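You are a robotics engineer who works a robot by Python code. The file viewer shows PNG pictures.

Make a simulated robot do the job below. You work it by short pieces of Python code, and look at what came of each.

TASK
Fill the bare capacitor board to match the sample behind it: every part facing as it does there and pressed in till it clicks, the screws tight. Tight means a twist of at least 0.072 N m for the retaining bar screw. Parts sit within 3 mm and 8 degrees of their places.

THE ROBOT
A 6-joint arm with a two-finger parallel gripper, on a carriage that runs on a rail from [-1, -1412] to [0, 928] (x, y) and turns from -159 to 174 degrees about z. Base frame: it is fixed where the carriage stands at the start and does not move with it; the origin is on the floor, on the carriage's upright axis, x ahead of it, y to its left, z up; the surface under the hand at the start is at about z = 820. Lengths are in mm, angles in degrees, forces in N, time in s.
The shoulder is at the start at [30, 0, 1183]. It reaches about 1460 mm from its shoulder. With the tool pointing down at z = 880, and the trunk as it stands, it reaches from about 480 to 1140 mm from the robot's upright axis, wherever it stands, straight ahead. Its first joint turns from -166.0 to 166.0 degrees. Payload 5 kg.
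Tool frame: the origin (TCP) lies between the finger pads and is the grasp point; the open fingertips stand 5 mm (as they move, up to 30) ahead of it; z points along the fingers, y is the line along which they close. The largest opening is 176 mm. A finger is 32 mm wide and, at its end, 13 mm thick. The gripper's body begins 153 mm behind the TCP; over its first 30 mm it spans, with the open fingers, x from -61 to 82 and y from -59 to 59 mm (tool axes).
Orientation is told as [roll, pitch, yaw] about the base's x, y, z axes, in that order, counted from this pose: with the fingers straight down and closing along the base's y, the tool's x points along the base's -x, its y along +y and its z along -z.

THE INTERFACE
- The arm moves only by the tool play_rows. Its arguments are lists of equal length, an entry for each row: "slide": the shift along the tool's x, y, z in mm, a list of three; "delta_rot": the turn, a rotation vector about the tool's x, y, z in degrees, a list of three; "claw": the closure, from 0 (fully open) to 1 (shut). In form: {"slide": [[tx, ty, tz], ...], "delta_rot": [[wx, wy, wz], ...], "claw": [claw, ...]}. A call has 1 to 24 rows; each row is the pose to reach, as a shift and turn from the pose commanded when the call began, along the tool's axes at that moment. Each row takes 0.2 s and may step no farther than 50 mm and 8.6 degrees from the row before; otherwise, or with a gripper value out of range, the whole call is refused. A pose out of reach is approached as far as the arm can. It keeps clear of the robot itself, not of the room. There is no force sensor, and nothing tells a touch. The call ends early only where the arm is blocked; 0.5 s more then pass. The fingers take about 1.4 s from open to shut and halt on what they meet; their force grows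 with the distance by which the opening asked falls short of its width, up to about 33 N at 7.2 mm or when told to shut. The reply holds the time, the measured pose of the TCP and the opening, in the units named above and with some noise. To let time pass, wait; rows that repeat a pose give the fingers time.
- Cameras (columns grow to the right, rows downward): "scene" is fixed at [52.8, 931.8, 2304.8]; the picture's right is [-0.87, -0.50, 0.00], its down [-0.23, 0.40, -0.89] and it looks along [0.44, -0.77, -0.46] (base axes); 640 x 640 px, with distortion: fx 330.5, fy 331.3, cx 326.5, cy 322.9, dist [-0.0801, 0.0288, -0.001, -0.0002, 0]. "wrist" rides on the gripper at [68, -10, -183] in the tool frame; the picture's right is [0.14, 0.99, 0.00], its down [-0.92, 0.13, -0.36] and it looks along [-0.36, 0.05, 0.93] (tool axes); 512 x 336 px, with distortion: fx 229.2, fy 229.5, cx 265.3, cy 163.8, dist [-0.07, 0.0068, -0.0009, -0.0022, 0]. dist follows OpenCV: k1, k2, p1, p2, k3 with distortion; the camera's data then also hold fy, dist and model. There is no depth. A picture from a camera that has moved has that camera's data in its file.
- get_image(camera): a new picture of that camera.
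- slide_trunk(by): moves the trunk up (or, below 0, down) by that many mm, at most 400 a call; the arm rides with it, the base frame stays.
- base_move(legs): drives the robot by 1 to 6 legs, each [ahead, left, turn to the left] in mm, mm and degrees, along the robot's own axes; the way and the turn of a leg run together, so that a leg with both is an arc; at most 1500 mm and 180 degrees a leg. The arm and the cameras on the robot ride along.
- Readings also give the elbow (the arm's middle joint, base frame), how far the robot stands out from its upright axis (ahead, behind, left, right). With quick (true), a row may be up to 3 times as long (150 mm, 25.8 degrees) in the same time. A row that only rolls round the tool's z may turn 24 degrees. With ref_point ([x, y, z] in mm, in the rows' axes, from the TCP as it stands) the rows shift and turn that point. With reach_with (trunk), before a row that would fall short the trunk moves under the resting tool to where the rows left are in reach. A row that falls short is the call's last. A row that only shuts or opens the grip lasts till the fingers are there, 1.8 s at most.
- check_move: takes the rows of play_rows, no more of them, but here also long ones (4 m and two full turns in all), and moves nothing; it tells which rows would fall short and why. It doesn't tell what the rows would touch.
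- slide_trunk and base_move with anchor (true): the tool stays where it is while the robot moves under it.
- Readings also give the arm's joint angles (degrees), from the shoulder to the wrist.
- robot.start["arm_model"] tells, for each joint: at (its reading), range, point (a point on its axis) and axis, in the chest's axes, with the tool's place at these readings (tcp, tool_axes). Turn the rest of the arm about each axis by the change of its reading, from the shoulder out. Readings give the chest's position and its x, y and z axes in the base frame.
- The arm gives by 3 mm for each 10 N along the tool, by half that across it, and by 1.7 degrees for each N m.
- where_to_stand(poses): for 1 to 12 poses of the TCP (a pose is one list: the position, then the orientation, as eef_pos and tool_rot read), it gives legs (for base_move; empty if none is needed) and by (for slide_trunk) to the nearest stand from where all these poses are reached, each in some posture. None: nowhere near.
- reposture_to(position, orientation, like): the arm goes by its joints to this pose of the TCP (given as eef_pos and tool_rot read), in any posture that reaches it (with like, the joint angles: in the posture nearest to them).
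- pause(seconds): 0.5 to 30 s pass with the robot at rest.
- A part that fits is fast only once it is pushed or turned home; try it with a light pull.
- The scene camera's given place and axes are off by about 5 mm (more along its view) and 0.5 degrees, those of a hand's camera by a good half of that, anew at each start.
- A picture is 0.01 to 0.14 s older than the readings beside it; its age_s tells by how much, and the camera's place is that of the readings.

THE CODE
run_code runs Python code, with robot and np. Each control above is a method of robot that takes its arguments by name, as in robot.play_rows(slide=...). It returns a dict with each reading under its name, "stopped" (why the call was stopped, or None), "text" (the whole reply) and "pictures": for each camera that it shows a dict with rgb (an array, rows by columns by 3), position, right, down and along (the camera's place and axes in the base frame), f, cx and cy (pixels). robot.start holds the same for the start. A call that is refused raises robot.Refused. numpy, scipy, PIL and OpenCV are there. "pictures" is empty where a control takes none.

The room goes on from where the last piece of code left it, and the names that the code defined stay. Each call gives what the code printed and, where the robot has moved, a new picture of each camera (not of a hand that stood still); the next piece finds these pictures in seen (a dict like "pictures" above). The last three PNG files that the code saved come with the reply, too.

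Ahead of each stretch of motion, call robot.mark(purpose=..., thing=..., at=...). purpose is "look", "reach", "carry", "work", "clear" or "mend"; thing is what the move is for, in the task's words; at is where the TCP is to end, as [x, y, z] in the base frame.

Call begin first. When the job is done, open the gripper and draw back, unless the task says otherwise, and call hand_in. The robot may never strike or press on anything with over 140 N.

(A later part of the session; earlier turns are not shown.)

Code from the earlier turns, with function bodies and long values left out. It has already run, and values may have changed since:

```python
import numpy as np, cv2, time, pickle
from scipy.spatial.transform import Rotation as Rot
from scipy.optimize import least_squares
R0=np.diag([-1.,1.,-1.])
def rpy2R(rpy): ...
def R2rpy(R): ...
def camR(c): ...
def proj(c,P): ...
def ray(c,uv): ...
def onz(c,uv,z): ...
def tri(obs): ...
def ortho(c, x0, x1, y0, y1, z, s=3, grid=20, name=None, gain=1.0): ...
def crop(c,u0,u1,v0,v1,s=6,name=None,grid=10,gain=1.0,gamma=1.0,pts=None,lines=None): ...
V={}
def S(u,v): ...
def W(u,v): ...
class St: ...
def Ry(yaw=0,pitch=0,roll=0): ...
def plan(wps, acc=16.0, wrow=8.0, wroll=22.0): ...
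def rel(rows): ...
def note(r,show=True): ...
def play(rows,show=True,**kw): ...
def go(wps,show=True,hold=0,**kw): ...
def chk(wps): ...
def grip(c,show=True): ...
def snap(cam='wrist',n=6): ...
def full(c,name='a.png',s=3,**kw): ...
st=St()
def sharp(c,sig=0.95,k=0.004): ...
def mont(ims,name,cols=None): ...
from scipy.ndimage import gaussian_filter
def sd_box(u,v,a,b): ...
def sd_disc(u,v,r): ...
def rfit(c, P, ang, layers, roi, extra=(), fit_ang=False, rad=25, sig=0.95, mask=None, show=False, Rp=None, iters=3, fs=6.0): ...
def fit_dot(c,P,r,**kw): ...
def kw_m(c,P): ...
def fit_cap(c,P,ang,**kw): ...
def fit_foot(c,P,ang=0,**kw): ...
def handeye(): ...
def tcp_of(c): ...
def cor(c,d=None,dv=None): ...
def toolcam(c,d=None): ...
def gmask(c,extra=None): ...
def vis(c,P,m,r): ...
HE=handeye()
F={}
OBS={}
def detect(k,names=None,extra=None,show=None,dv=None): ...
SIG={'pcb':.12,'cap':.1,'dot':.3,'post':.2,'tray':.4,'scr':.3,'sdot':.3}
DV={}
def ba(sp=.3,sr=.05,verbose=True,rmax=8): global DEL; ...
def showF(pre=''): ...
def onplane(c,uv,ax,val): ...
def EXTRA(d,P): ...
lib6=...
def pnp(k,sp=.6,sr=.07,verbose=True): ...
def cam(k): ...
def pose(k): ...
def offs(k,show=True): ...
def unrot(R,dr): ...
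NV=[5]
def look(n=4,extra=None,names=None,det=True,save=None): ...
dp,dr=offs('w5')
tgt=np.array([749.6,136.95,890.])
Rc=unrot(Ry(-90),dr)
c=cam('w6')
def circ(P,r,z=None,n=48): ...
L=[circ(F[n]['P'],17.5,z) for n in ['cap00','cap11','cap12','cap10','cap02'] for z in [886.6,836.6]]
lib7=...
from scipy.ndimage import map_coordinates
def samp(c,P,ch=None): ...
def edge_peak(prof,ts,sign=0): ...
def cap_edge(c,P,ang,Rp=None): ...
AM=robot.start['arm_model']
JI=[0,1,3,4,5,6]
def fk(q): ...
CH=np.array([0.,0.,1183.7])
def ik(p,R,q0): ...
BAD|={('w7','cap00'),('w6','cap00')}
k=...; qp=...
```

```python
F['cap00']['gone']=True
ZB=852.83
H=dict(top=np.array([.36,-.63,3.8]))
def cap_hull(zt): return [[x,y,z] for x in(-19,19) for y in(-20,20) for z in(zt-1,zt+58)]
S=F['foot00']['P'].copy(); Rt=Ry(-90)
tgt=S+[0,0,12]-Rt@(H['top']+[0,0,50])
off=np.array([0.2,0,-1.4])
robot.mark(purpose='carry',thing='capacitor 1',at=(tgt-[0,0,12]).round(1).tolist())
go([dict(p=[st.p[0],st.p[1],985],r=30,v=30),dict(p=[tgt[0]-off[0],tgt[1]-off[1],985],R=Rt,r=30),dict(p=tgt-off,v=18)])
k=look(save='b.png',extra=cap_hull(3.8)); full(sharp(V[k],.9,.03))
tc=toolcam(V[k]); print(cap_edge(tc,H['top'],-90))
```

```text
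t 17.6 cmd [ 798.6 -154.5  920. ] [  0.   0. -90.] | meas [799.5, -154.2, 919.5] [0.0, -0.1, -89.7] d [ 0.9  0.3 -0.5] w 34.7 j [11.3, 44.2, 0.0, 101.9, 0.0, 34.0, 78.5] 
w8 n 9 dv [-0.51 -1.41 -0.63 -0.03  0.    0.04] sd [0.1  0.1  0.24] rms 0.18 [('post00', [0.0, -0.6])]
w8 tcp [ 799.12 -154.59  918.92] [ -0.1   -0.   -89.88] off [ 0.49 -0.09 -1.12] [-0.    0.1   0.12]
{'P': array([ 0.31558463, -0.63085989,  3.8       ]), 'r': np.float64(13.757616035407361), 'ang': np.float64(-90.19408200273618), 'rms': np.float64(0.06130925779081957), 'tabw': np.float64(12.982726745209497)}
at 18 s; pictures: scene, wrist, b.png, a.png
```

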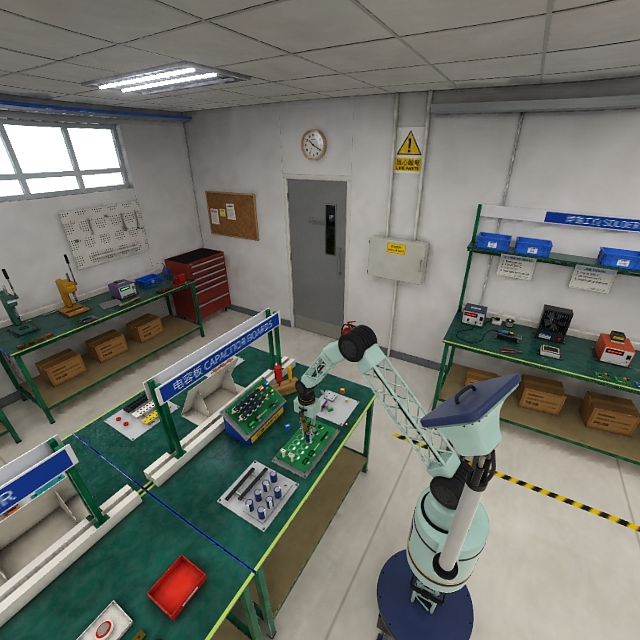

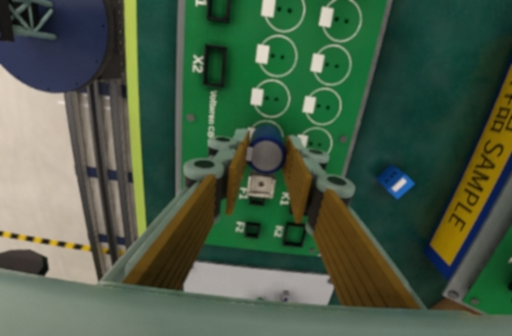

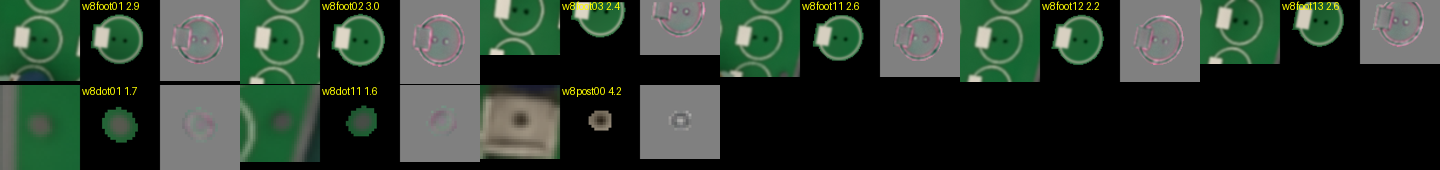

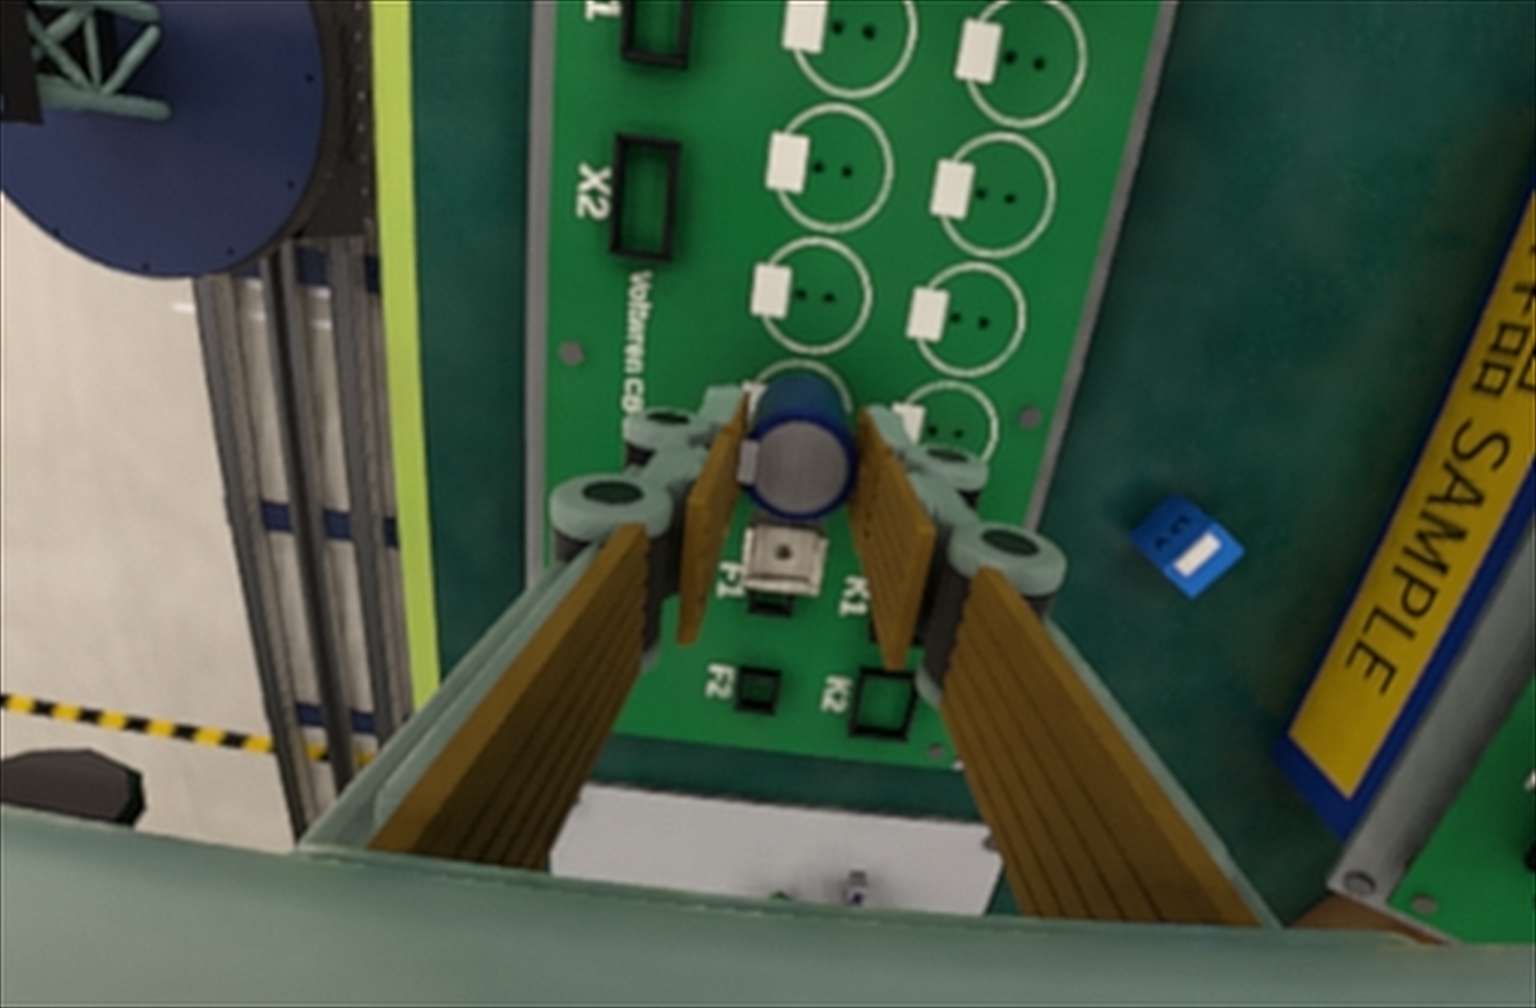

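```python
HE_old=HE
ba(.6,.05); showF('foot'); showF('post')
def held_report(k,S,top,h=50):
    p,R=pose(k); T=p+R@top; B=p+R@(top+[0,0,h]); print('top',np.round(T,2),'bottom',np.round(B,2),'bottom-socket',np.round(B-S,2)); return B
for kk in ['w7','w8']: offs(kk)
tc=toolcam(V['w8']); print(tc['position'])
p,R=pose('w7'); o=cap_edge(cam('w7'),F['cap00']['P'],180); H['top']=R.T@(o['P']-p); print(H)
H['top']=cap_edge(tc,H['top'],-90)['P']
held_report('w8',F['foot00']['P'],H['top'])
L=[circ(H['top'],17.5),circ(H['top'],17.5,H['top'][2]+50),circ(H['top'],13.75)]
I1=crop(sharp(tc,.9,.03),238,298,112,180,s=14,lines=L,grid=0,gamma=.7)
I2=crop(sharp(tc,.9,.03),238,298,112,180,s=14,grid=0,gamma=.7)
mont([I1,I2],'a.png')
```

```text
cost 17.9 n 178 DEL [-0.93  2.69  2.24 -0.11  0.    0.08] +- [0.23 0.88 1.43 0.07 0.05 0.04]
w0 dv [-0.49  0.27 -0.23  0.    0.02  0.02] rms 0.08 []
w1 dv [ 0.02 -0.58 -0.02 -0.01 -0.   -0.01] rms 0.07 []
w2 dv [-0.23 -0.08 -0.1   0.    0.   -0.01] rms 0.06 []
w3 dv [ 0.66  0.05 -0.47 -0.02 -0.02 -0.03] rms 0.06 []
w4 dv [ 0.01  1.18  0.75  0.01 -0.01  0.09] rms 0.06 []
w5 dv [ 0.4  -0.6   0.29  0.    0.   -0.02] rms 0.04 []
w6 dv [-0.08  0.38  0.09  0.    0.   -0.  ] rms 0.02 []
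w7 dv [-0.09  0.42  0.18  0.   -0.    0.  ] rms 0.03 []
w8 dv [-0.2  -1.04 -0.49 -0.01 -0.    0.01] rms 0.04 []
foot00 [ 798.58 -154.19  853.08] [0.37 0.37 1.66] 2
foot01 [ 798.6  -112.03  853.06] [0.34 0.36 1.66] 3
foot02 [798.65 -70.1  853.08] [0.34 0.36 1.66] 2
foot03 [798.65 -28.19 853.07] [0.34 0.36 1.66] 5
foot10 [ 854.58 -154.21  853.06] [0.36 0.35 1.66] 3
foot11 [ 854.61 -112.07  853.09] [0.34 0.34 1.66] 4
foot12 [854.65 -70.19 853.08] [0.33 0.34 1.66] 3
foot13 [854.65 -28.22 853.08] [0.33 0.34 1.66] 3
post00 [ 798.66 -187.32  903.55] [0.38 0.4  1.68] 2
post01 [798.24   5.01 903.52] [0.41 0.44 1.68] 2
post10 [ 854.48 -186.94  903.5 ] [0.37 0.36 1.68] 3
post11 [854.62   4.78 903.51] [0.34 0.38 1.68] 2
w7 tcp [749.23 136.77 890.47] [-4.800e-01 -5.000e-02 -8.992e+01] off [ 0.36  0.23 -1.22] [-0.22  0.12  0.16]
w8 tcp [ 799.43 -154.22  919.06] [-1.000e-01  2.000e-02 -8.991e+01] off [ 0.8   0.28 -0.98] [0.02 0.1  0.09]
[  64.57913829  -10.32468541 -182.48572448]
{'top': array([ 0.05020442, -0.59781697,  3.67796868])}
top [ 798.82 -154.21  915.38] bottom [ 798.74 -154.2   865.38] bottom-socket [ 1.60e-01 -1.00e-02  1.23e+01]
at 18 s; pictures: a.png
```

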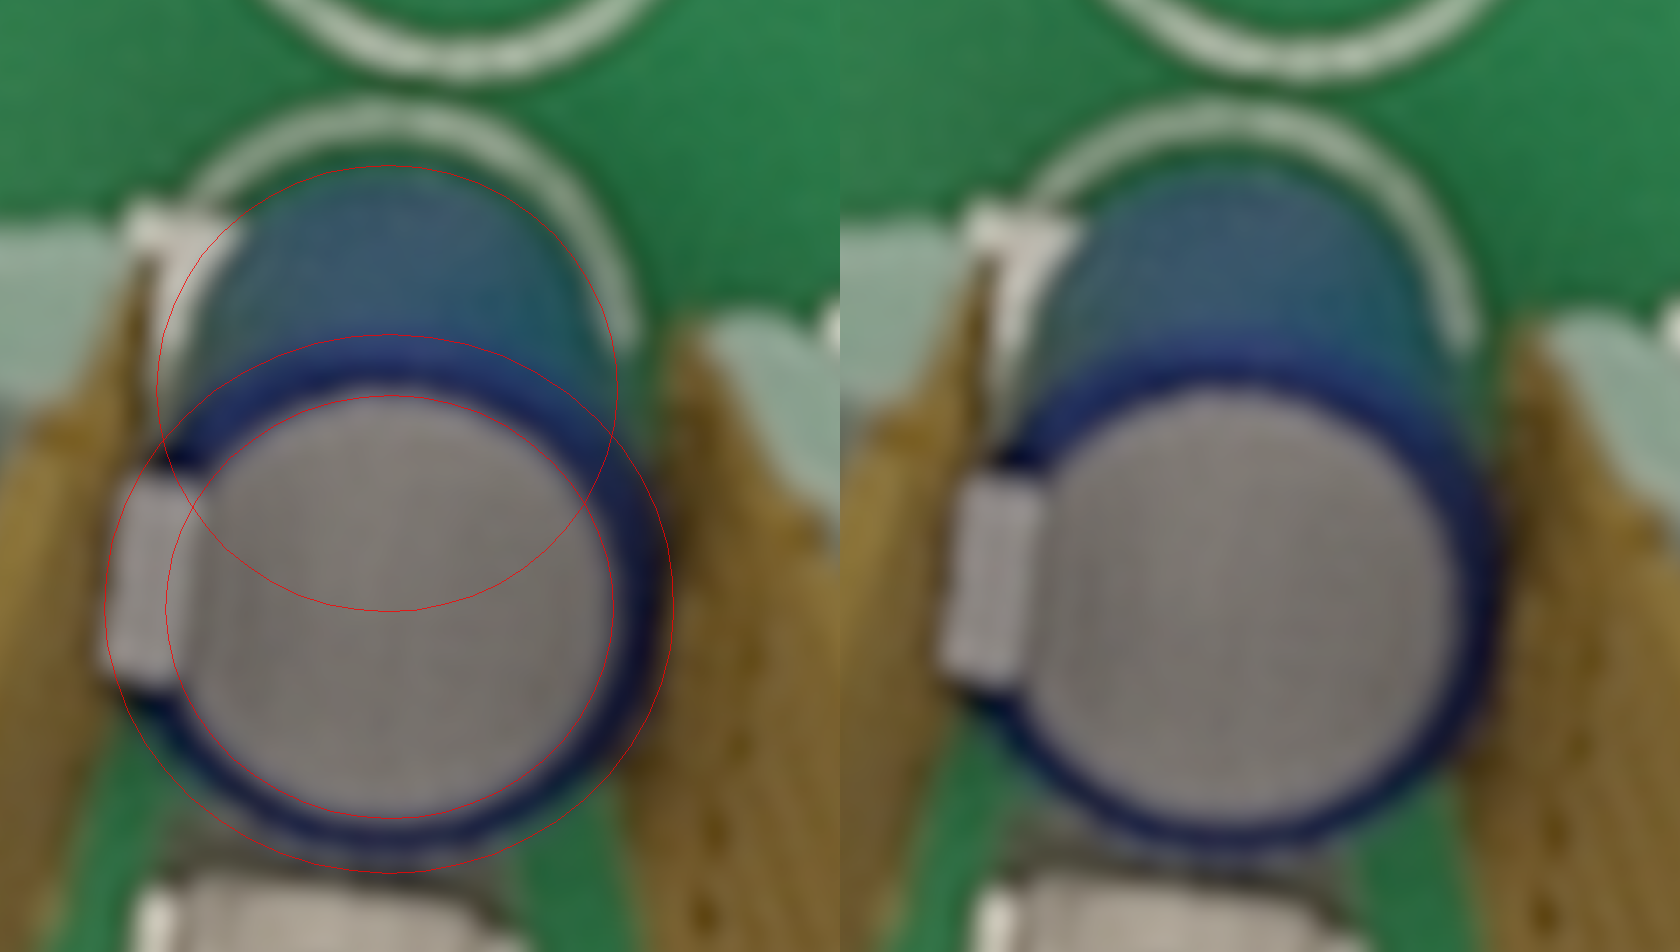

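```python
robot.mark(purpose='work',thing='capacitor 1',at=[799.3,-154.2,906.8])
p0=st.p.copy()
go([dict(p=p0+[-.15,0,-17.3],v=4.5)],acc=4)
k=look(extra=cap_hull(3.8)); 
tc=toolcam(V[k]); o=cap_edge(tc,H['top'],-90); print(o)
held_report(k,F['foot00']['P'],H['top'])
crop(sharp(V[k],.9,.03),200,340,90,200,s=8,name='c.png',grid=0,gamma=.8)
```

```text
t 18.8 cmd [ 798.5 -154.5  902.7] [  0.   0. -90.] | meas [799.5, -153.9, 906.6] [0.0, -0.2, -89.9] d [1.  0.6 3.9] w 34.7 j [11.3, 45.1, 0.0, 102.0, -0.1, 32.9, 78.7] 
w9 n 9 dv [ 0.28  0.08  0.69  0.02 -0.04 -0.03] sd [0.1  0.08 0.2 ] rms 0.11 []
w9 tcp [ 798.99 -154.    906.48] [-8.000e-02 -8.000e-02 -8.993e+01] off [0.51 0.51 3.74] [-0.08  0.08  0.07]
{'P': array([-0.11388415, -0.29970453,  3.67796868]), 'r': np.float64(13.742208888596933), 'ang': np.float64(-90.08475468188075), 'rms': np.float64(0.05821029538447844), 'tabw': np.float64(13.009806521113331)}
top [ 798.39 -153.99  902.8 ] bottom [ 798.32 -154.06  852.81] bottom-socket [-0.26  0.13 -0.27]
at 19 s; pictures: scene, wrist, c.png
```

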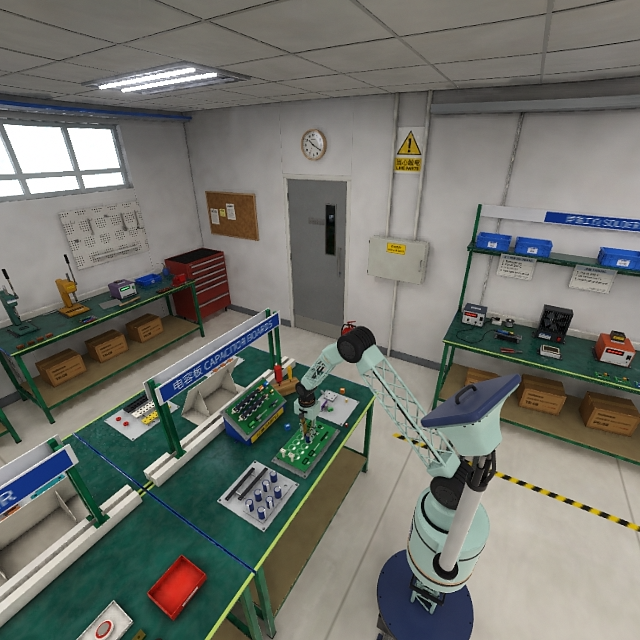

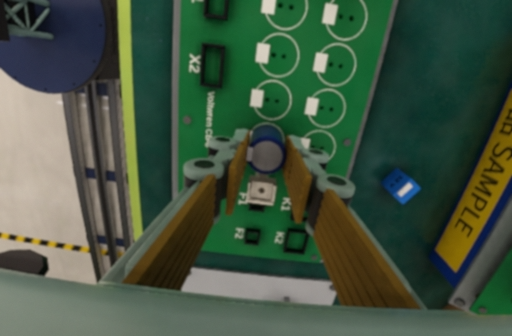

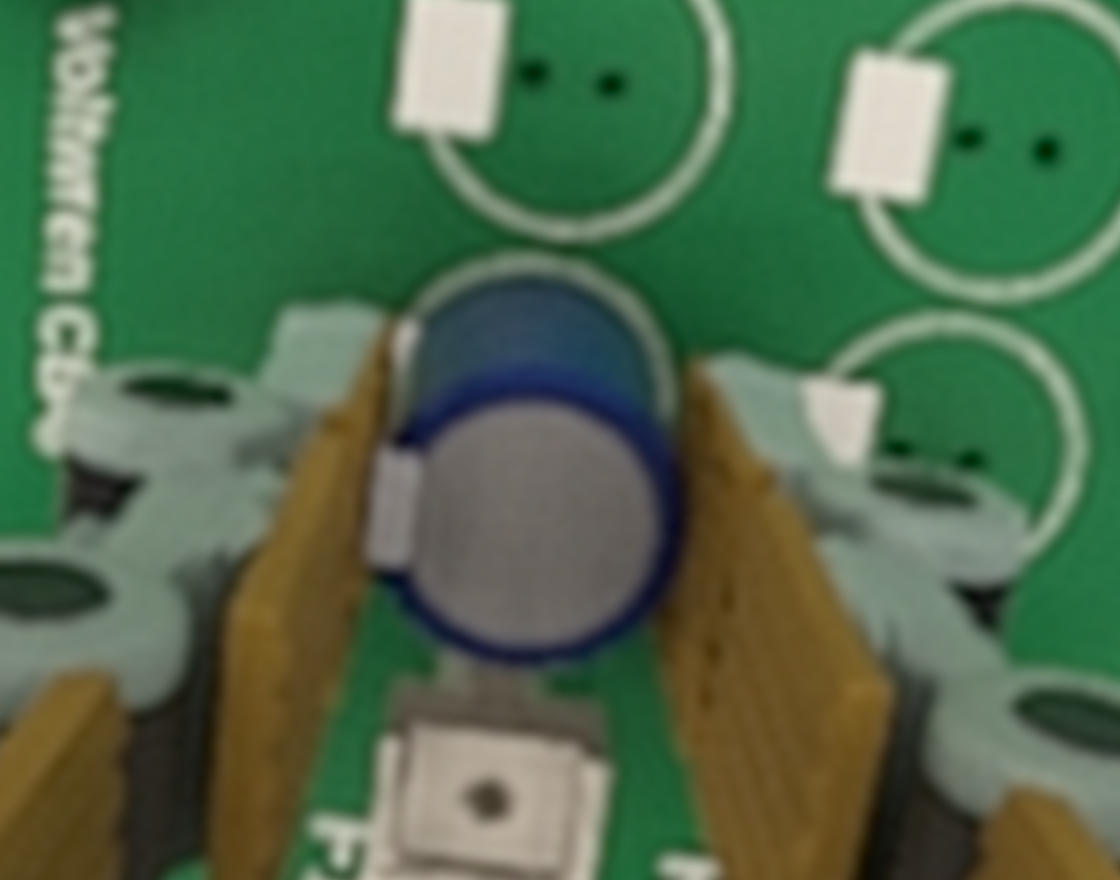

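```python
robot.mark(purpose='work',thing='capacitor 1 (light pull)',at=[799.0,-154.0,907])
go([dict(p=[st.p[0],st.p[1],909.7],v=4)],acc=4)
k=look(extra=cap_hull(3.8)); 
tc=toolcam(V[k]); o=cap_edge(tc,H['top'],-90); print(o)
held_report(k,F['foot00']['P'],H['top'])
```

```text
t 19.6 cmd [ 798.5 -154.5  909.7] [  0.   0. -90.] | meas [799.5, -153.9, 906.6] [0.0, -0.1, -89.7] d [ 1.   0.6 -3.1] w 34.7 j [11.3, 44.9, 0.0, 102.2, -0.1, 32.8, 78.7] 
w10 n 9 dv [ 0.33  0.05  0.71  0.01 -0.02 -0.02] sd [0.09 0.09 0.21] rms 0.08 []
w10 tcp [ 798.98 -154.06  906.52] [-6.000e-02 -9.000e-02 -8.991e+01] off [ 0.5   0.45 -3.18] [-0.09  0.06  0.09]
{'P': array([-0.13632125, -0.3224591 ,  3.67796868]), 'r': np.float64(13.750399680376963), 'ang': np.float64(-90.20011162073374), 'rms': np.float64(0.06318382569573201), 'tabw': np.float64(13.10204187656263)}
top [ 798.38 -154.05  902.84] bottom [ 798.33 -154.13  852.84] bottom-socket [-0.25  0.06 -0.24]
at 20 s; pictures: scene, wrist
```

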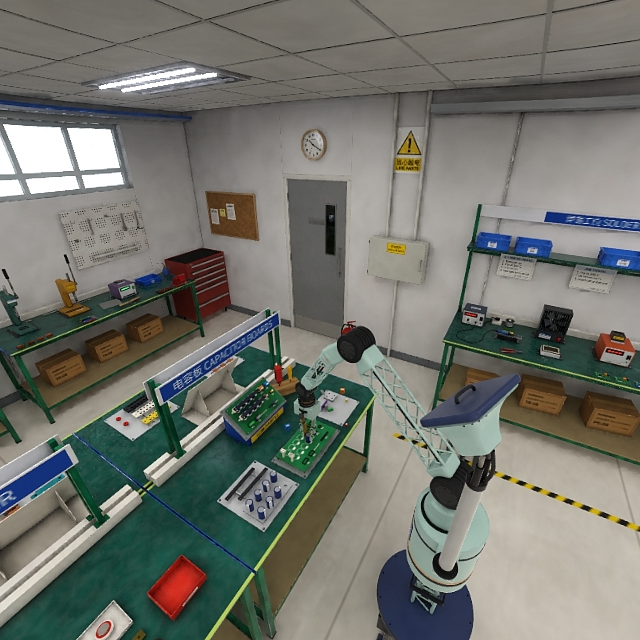

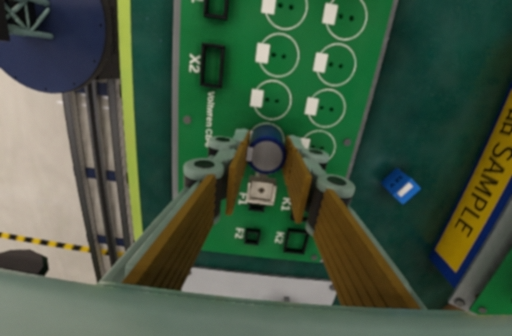

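```python
go([dict(p=[st.p[0],st.p[1],911.3],v=4)],acc=4)
k=look(extra=cap_hull(3.8)); 
tc=toolcam(V[k]); o=cap_edge(tc,H['top'],-90); print(o)
held_report(k,F['foot00']['P'],H['top'])
for n in sorted(F):
    if n.startswith('cap'): print(n,np.round(F[n]['P'],2),[(kk,round(o['ang'],1)) for (kk,m),o in OBS.items() if m==n])
crop(V['s1'],225,300,455,535,s=14,name='a.png',grid=0)
```

```text
t 20.3 cmd [ 798.5 -154.5  911.3] [  0.   0. -90.] | meas [799.5, -153.9, 906.6] [0.0, 0.0, -89.7] d [ 1.   0.6 -4.7] w 34.7 j [11.3, 44.9, 0.0, 102.2, 0.0, 32.9, 78.6] 
w11 n 9 dv [ 0.33  0.07  0.59  0.01 -0.03 -0.03] sd [0.09 0.08 0.2 ] rms 0.07 []
w11 tcp [ 799.   -154.09  906.44] [-7.000e-02 -5.000e-02 -8.991e+01] off [ 0.52  0.42 -4.86] [-0.05  0.07  0.09]
{'P': array([-0.13251869, -0.28522109,  3.67796868]), 'r': np.float64(13.74065447537555), 'ang': np.float64(-90.16627865685845), 'rms': np.float64(0.05889470060674108), 'tabw': np.float64(13.075303112182903)}
top [ 798.4  -154.09  902.77] bottom [ 798.33 -154.13  852.77] bottom-socket [-0.25  0.07 -0.31]
cap00 [749.92 136.82 886.79] [('w4', np.float64(179.6)), ('w5', np.float64(180.1)), ('w6', np.float64(180.4)), ('w7', np.float64(180.5))]
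cap01 [749.96 196.86 886.8 ] [('w4', np.float64(249.9)), ('w5', np.float64(249.9)), ('w6', np.float64(249.8)), ('w7', np.float64(250.1))]
cap02 [750.04 256.8  886.79] [('w5', np.float64(145.4))]
cap10 [819.91 136.81 886.81] [('w3', np.float64(-69.9)), ('w4', np.float64(-69.7))]
cap11 [819.93 196.79 886.79] [('w3', np.float64(165.6)), ('w4', np.float64(163.9)), ('w5', np.float64(165.3)), ('w6', np.float64(164.7)), ('w7', np.float64(165.0))]
cap12 [819.94 256.73 886.81] [('w4', np.float64(219.9)), ('w5', np.float64(220.1)), ('w6', np.float64(219.9)), ('w7', np.float64(220.0))]
cap13 [820.14 316.8  886.79] [('w4', np.float64(100.2))]
at 20 s; pictures: scene, wrist, a.png
```

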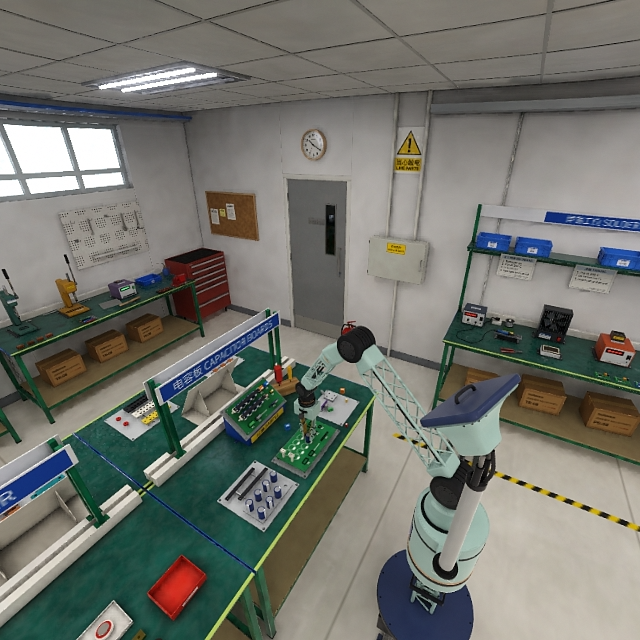

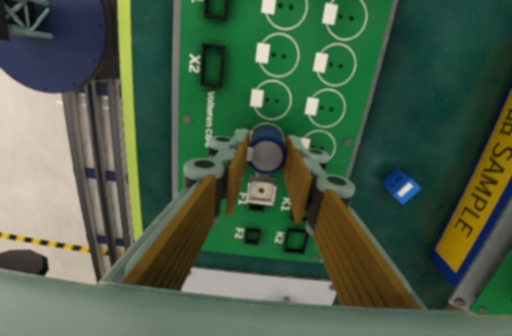

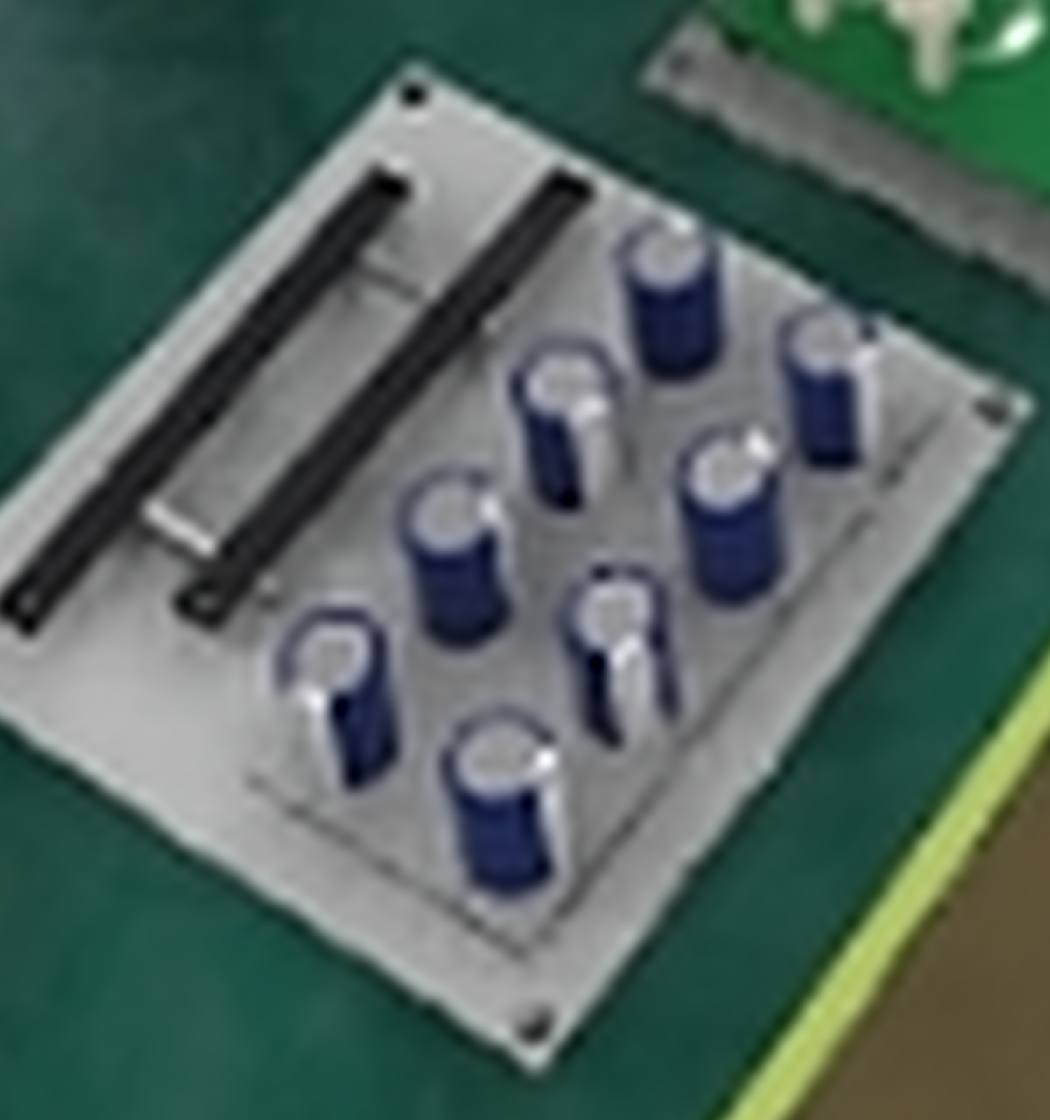

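```python
lib8 = r'''
ZT=902.9
def placed(foot):
    F['p'+foot[4:]]=dict(P=np.r_[F[foot]['P'][:2],ZT],t='cap',a=180,g='pcap',sd=np.ones(3)*.2); F[foot]['gone']=True
SIG['pcap']=.15
def release_rows(c): return [(st.p.copy(),st.R.copy(),c)]
def leave_and(wps,c,**kw):
    rows=release_rows(c); old=st.claw; st.claw=c; rows+=plan(wps,**kw); st.claw=old; return play(rows)
def pick_cap(n,i,side=-90):
    P=F[n]['P']; a=np.mean([o['ang'] for (kk,m),o in OBS.items() if m==n and o['rms']<2.5][-3:])
    yaw=(a-side+180)%360-180; R=Ry(yaw); t=np.r_[P[:2],P[2]+3.6]-R@np.array([0,-.5,0]); off=np.array([.3,.1,-1.3])
    robot.mark(purpose='clear',thing='capacitor %d'%(i-1),at=[st.p[0],st.p[1],960]); grip(.75,show=False)
    robot.mark(purpose='reach',thing='capacitor %d'%i,at=t.round(1).tolist())
    go([dict(p=[st.p[0],st.p[1],964],r=26,v=30),dict(p=np.r_[(t-off)[:2],955],R=R,r=28),dict(p=t-off,v=20)])
    grip(1.0); F[n]['gone']=True
    k=look(extra=cap_hull(3.7)); p,Rm=pose(k); o=cap_edge(cam(k),P,a); H['top']=Rm.T@(o['P']-p); H['side']=side
    print('in hand',np.round(H['top'],2),'ang',round(o['ang']-a,2),'rms',round(o['rms'],3),'moved',np.round(o['P']-P,2))
    assert 33<st.r['grip_width']<36.5 and np.abs(H['top'][:2]).max()<2.5 and o['rms']<.2
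    return k
def in_hand(k):
    o=cap_edge(toolcam(V[k]),H['top'],H['side']); return o
def carry_cap(foot,i):
    S=F[foot]['P']; Rt=Ry(H['side']); t=S+[0,0,12]-Rt@(H['top']+[0,0,50]); off=np.array([.6,.2,-1.1])
    robot.mark(purpose='carry',thing='capacitor %d'%i,at=(t-[0,0,12]).round(1).tolist())
    go([dict(p=[st.p[0],st.p[1],988],r=28,v=32),dict(p=np.r_[(t-off)[:2],992],R=Rt,r=26),dict(p=t-off,v=20)])
    k=look(extra=cap_hull(3.7)); o=in_hand(k); H['top']=o['P']; print('in hand',np.round(o['P'],2),round(o['ang'],2),round(o['r'],2),round(o['rms'],3))
    B=held_report(k,S,H['top']); p,R=pose(k); v=R@np.array([np.cos(np.radians(o['ang'])),np.sin(np.radians(o['ang'])),0])
    H['err']=B-S; H['yawerr']=(np.degrees(np.arctan2(v[1],v[0]))%360)-180; print('yaw err',round(H['yawerr'],2))
    return k
def press_cap(foot,i):
    e=H['err']; S=F[foot]['P']; assert np.abs(e[:2]).max()<2.5 and 9<e[2]<16 and abs(H['yawerr'])<3
    Rn=Rot.from_euler('z',-H['yawerr'],degrees=True).as_matrix()@st.R if abs(H['yawerr'])>.5 else st.R
    seat=st.p-e; robot.mark(purpose='work',thing='capacitor %d'%i,at=(seat+[.6,.2,-1.1]).round(1).tolist())
    go([dict(p=seat+[0,0,8],R=Rn,v=5,r=2),dict(p=seat-[0,0,5.3],v=5)],acc=5)
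    z1=st.r['eef_pos'][2]; k=look(n=2,extra=cap_hull(3.7)); B1=held_report(k,S,H['top'])
    if B1[2]-S[2]>1.0: print('NOT SEATED'); return False
    robot.mark(purpose='work',thing='capacitor %d (light pull)'%i,at=(seat+[.6,.2,-1.1]).round(1).tolist())
    go([dict(p=seat+[0,0,3.3],v=5)],acc=6)
    k=look(n=3,extra=cap_hull(3.7)); B=held_report(k,S,H['top']); o=in_hand(k); print('in hand',np.round(o['P'],2),round(o['ang'],2),'rise',round(B[2]-B1[2],2),round(st.r['eef_pos'][2]-z1,2))
    ok=B[2]-B1[2]<.6
    if ok: placed(foot)
    print('HOLDS' if ok else 'CAME OUT'); return ok
'''
open('lib8.py','w').write(lib8); exec(lib8)
placed('foot00')
k=pick_cap('cap11',2); full(V[k],'a.png',s=2)
k=carry_cap('foot10',2); full(sharp(V[k],.9,.03),'b.png',s=2)
```

```text
t 24.5 cmd [820.1 196.6 891.7] [   0.    0. -105.] | meas [820.2, 197.3, 891.6] [0.0, -0.1, -105.1] d [ 0.1  0.7 -0.1] w 43.6 j [-14.0, 47.7, 0.0, 97.6, -0.2, 34.7, 119.4] 
t 25.5 cmd [820.1 196.6 891.7] [   0.    0. -105.] | meas [820.1, 197.3, 891.8] [0.0, -0.1, -105.2] d [-0.   0.7  0.1] w 34.8 j [-14.0, 47.7, 0.0, 97.7, -0.2, 34.7, 119.4] 
w12 n 3 dv [ 0.7   0.77 -0.59 -0.   -0.01 -0.05] sd [0.06 0.06 0.16] rms 0.04 []
w12 tcp [820.78 196.5  891.86] [-4.0000e-02 -1.4000e-01 -1.0529e+02] off [ 0.66 -0.06  0.17] [-0.12  0.07 -0.27]
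in hand [ 0.06 -0.28  5.07] ang 0.07 rms 0.043 moved [ 0.58 -0.17  0.  ]
t 29.2 cmd [ 854.3 -154.5  921.2] [  0.   0. -90.] | meas [854.8, -153.9, 920.9] [0.1, 0.0, -90.3] d [ 0.5  0.6 -0.3] w 34.8 j [10.6, 47.2, 0.0, 93.9, 0.0, 38.8, 79.7] 
w13 n 9 dv [ 0.4   0.16  0.31  0.   -0.01 -0.01] sd [0.1  0.09 0.2 ] rms 0.05 []
w13 tcp [ 854.47 -153.83  921.07] [ 1.200e-01  5.000e-02 -9.033e+01] off [ 0.2   0.63 -0.16] [ 0.05 -0.13 -0.33]
in hand [ 0.09 -0.27  5.07] -90.51 13.67 0.055
top [ 854.2  -153.74  916.  ] bottom [ 854.31 -153.69  866.  ] bottom-socket [-0.27  0.51 12.94]
yaw err 0.17
at 29 s; pictures: scene, wrist, a.png, b.png
```

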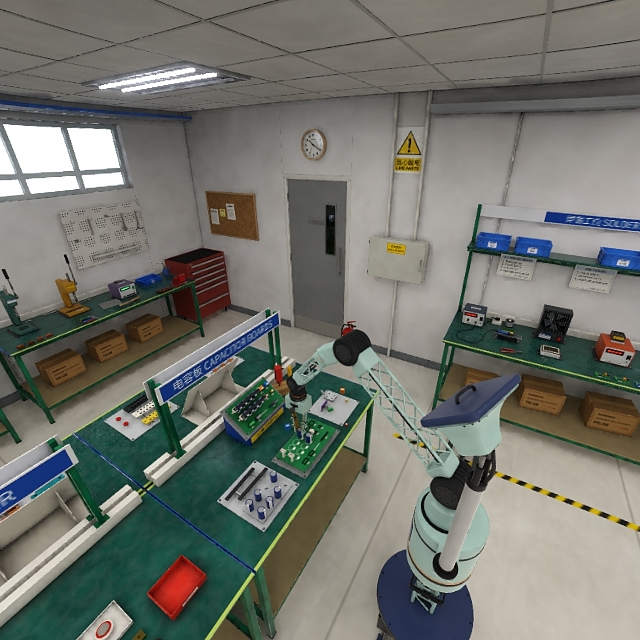

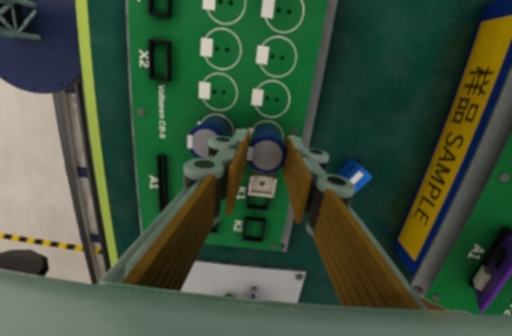

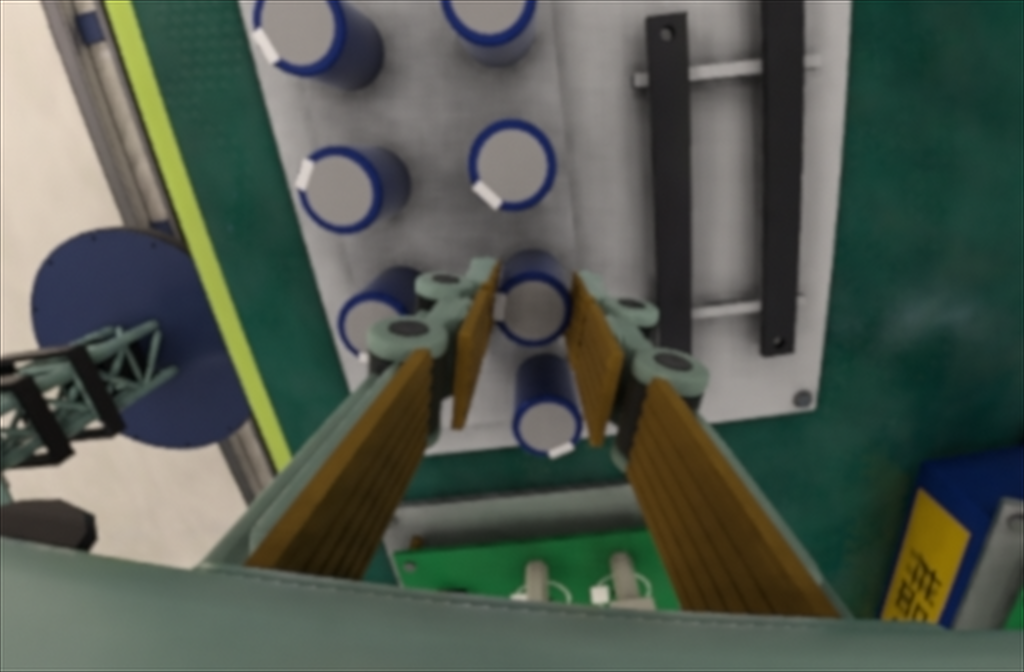

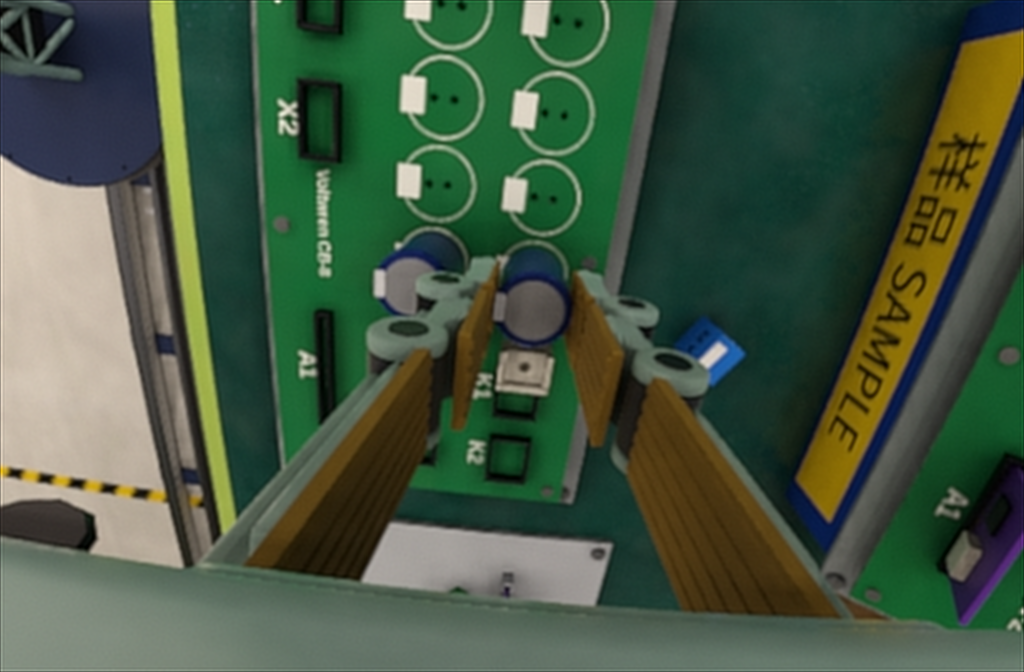

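```python
ok=press_cap('foot10',2)
o=fit_cap(cam('w12'),[750,316.8,886.8],205,mask=gmask(V['w12'])); print(o)
F['cap03']=dict(P=o['P'],t='cap',a=o['ang'],g='cap',sd=np.ones(3)*.3); OBS[('w12','cap03')]=o
```

```text
t 30.3 cmd [ 854.5 -155.   903. ] [  0.   0. -90.] | meas [854.9, -155.4, 908.9] [0.1, 0.1, -90.3] d [ 0.4 -0.4  5.9] w 34.8 j [10.6, 48.1, 0.0, 93.8, 0.2, 38.0, 79.5] 
w14 n 9 dv [ 0.71 -1.22  0.01 -0.03 -0.05 -0.01] sd [0.09 0.08 0.18] rms 0.1 []
w14 tcp [ 854.99 -154.25  908.42] [ 9.000e-02  1.300e-01 -9.037e+01] off [0.46 0.73 5.44] [ 0.13 -0.09 -0.37]
top [ 854.73 -154.15  903.35] bottom [ 854.81 -154.03  853.35] bottom-socket [0.23 0.18 0.29]
t 31.1 cmd [ 854.5 -155.   911.6] [  0.   0. -90.] | meas [854.8, -155.3, 908.9] [0.1, 0.1, -90.3] d [ 0.3 -0.3 -2.7] w 34.8 j [10.6, 47.9, 0.0, 94.0, 0.2, 37.8, 79.5] 
w15 n 9 dv [ 0.64 -1.21 -0.08 -0.03 -0.05 -0.01] sd [0.09 0.08 0.19] rms 0.12 []
w15 tcp [ 854.91 -154.17  908.4 ] [ 1.500e-01  9.000e-02 -9.036e+01] off [ 0.38  0.8  -3.19] [ 0.09 -0.15 -0.36]
top [ 854.66 -154.08  903.33] bottom [ 854.79 -154.    853.33] bottom-socket [0.21 0.21 0.27]
in hand [ 0.16 -0.27  5.07] -90.57 rise -0.02 0.0
HOLDS
{'P': array([750.09541983, 316.55840289, 886.8       ]), 'ang': np.float64(199.66084502030407), 'e': array([13.63511693, 14.95128773]), 'uv': array([148.2412732 ,  11.73427227]), 'rms': np.float64(1.6161293269439525), 'n': 1279}
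at 31 s; pictures: scene, wrist
```

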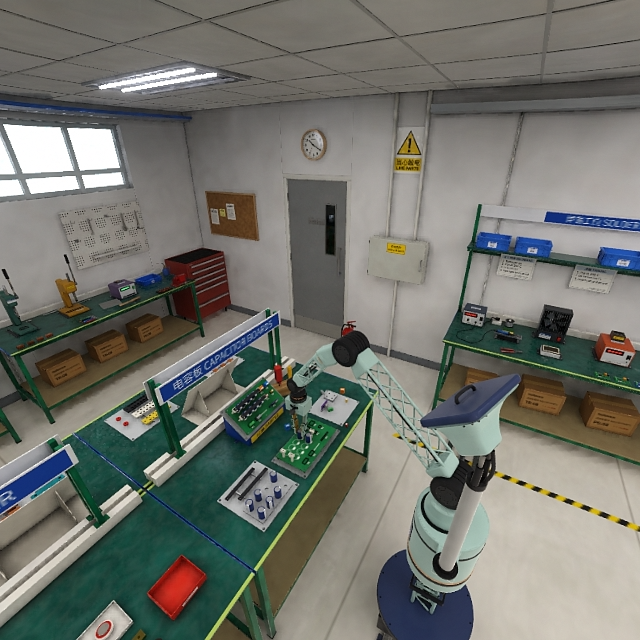

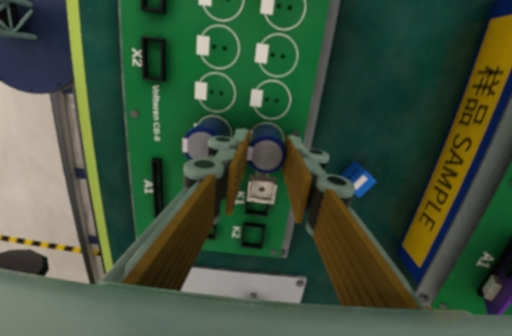

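```python
lib8=lib8.replace('seat+[0,0,3.3]','seat+[0,0,3.8]'); exec(lib8)
k=pick_cap('cap02',3)
k=carry_cap('foot01',3); full(sharp(V[k],.9,.03),'b.png',s=2)
ok=press_cap('foot01',3)
```

```text
t 35.7 cmd [750.1 256.4 891.7] [   0.     0.  -124.8] | meas [749.6, 257.1, 893.1] [-0.1, 0.2, -124.8] d [-0.5  0.7  1.4] w 43.3 j [-19.6, 45.0, 0.0, 105.1, 0.3, 29.9, 144.2] 
t 36.8 cmd [750.1 256.4 891.7] [   0.     0.  -124.8] | meas [749.3, 257.1, 893.0] [-0.2, 0.2, -124.8] d [-0.8  0.7  1.3] w 35.0 j [-19.6, 44.9, 0.0, 105.2, 0.4, 29.9, 144.1] 
w16 n 5 dv [ 0.32  0.49  0.33 -0.01 -0.   -0.02] sd [0.06 0.07 0.23] rms 0.22 []
w16 tcp [750.04 256.76 892.04] [  -0.17    0.13 -124.88] off [-0.11  0.35  0.35] [ 0.2   0.07 -0.1 ]
in hand [-0.23 -0.4   5.25] ang -0.23 rms 0.048 moved [-0.46  0.02  0.  ]
t 40.7 cmd [ 798.4 -112.   921.4] [  0.   0. -90.] | meas [799.9, -115.1, 919.6] [0.0, 0.0, -90.1] d [ 1.5 -3.1 -1.8] w 35.0 j [8.4, 43.8, 0.0, 102.7, 0.0, 33.6, 81.6] 
w17 n 6 dv [ 0.41 -0.54 -0.15 -0.02 -0.02 -0.03] sd [0.1  0.1  0.26] rms 0.37 [('p00', [-0.2, -1.2])]
w17 tcp [ 800.03 -114.39  920.3 ] [ -0.16   0.   -90.17] off [ 1.63 -2.39 -1.11] [ 0.    0.16 -0.17]
in hand [-0.21 -0.41  5.25] -89.3 13.74 0.052
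top [ 799.6  -114.61  915.05] bottom [ 799.46 -114.6   865.05] bottom-socket [ 0.86 -2.58 11.99]
yaw err -0.87
Traceback (most recent call last):
  File "code27", line 5, in <module>
    ok=press_cap('foot01',3)
AssertionError
at 41 s; pictures: scene, wrist, b.png
```

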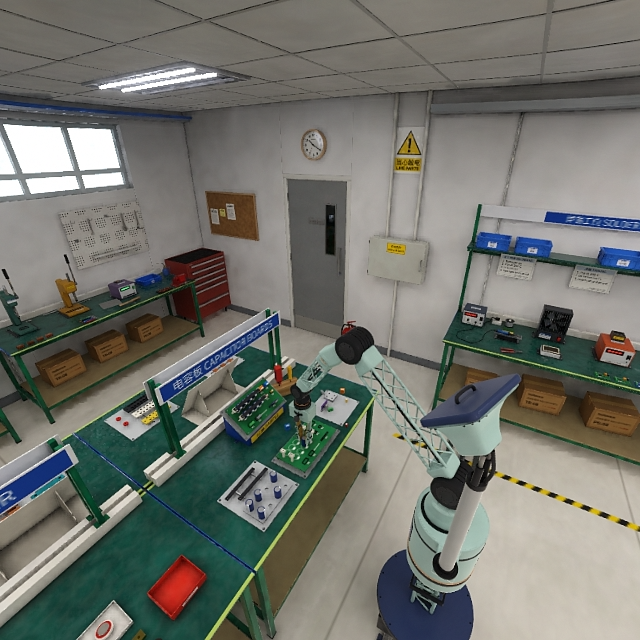

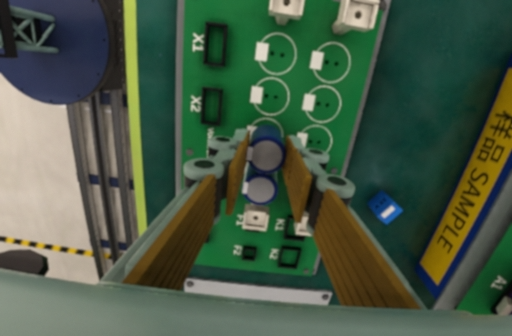

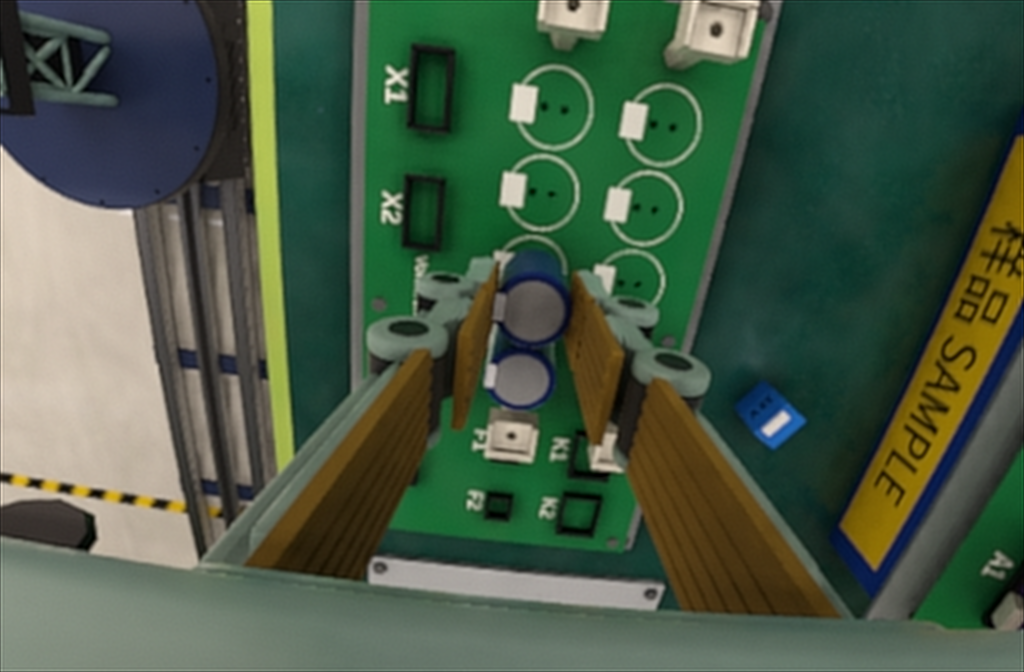

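```python
BAD.add(('w17','p00')); pnp('w17'); print(cap_edge(cam('w17'),F['p00']['P'],180), OBS[('w17','p00')], F['p00']['P'])
B=held_report('w17',F['foot01']['P'],H['top']); H['err']=B-F['foot01']['P']
lib9=r'''
def measure_cap(foot):
    S=F[foot]['P']; k=look(n=3,extra=cap_hull(3.7)); o=in_hand(k); H['top']=o['P']
    B=held_report(k,S,H['top']); p,R=pose(k); v=R@np.array([np.cos(np.radians(o['ang'])),np.sin(np.radians(o['ang'])),0])
    H['err']=B-S; H['yawerr']=(np.degrees(np.arctan2(v[1],v[0]))%360)-180; print('yaw err',round(H['yawerr'],2)); return k
def align_cap(foot,h=9.):
    e=H['err']; Rn=Rot.from_euler('z',-H['yawerr'],degrees=True).as_matrix()@st.R if abs(H['yawerr'])>.5 else st.R
    go([dict(p=st.p-e+[0,0,h],R=Rn,v=5)],acc=5); return measure_cap(foot)
'''
open('lib9.py','w').write(lib9); exec(lib9)
robot.mark(purpose='carry',thing='capacitor 3',at=[799,-112,908.3])
k=align_cap('foot01')
```

```text
w17 n 5 dv [ 0.48 -0.56 -0.11 -0.02  0.   -0.  ] sd [0.11 0.1  0.26] rms 0.05 []
{'P': array([ 799.12757834, -154.92226725,  902.9       ]), 'r': np.float64(13.92491049020701), 'ang': np.float64(178.28133986868414), 'rms': np.float64(0.06358517936087624), 'tabw': np.float64(13.189454658529767)} {'P': array([ 798.602405  , -155.02503735,  902.9       ]), 'ang': np.float64(176.87944939887623), 'e': array([13.74604576, 15.01143138]), 'uv': array([259.6698677 , 190.29603649]), 'rms': np.float64(4.259509028592913), 'n': 742} [ 798.57982034 -154.192808    902.9       ]
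top [ 799.68 -114.62  915.09] bottom [ 799.52 -114.62  865.09] bottom-socket [ 0.92 -2.6  12.03]
t 41.6 cmd [ 797.5 -109.4  918.4] [  0.    0.  -89.1] | meas [797.6, -110.0, 918.3] [-0.1, 0.0, -89.1] d [ 0.1 -0.6 -0.1] w 35.0 j [8.1, 43.8, 0.0, 103.2, -0.1, 33.1, 81.0] 
w18 n 6 dv [-0.88  0.3   0.64  0.   -0.01 -0.03] sd [0.1  0.1  0.28] rms 0.29 [('p00', [-0.3, -0.9])]
w18 tcp [ 797.6  -109.9   917.74] [-2.000e-02 -8.000e-02 -8.911e+01] off [ 0.11 -0.49 -0.63] [-0.08  0.01  0.03]
top [ 797.19 -110.13  912.49] bottom [ 797.18 -110.2   862.49] bottom-socket [-1.43  1.82  9.44]
yaw err 0.95
at 42 s; pictures: scene, wrist
```

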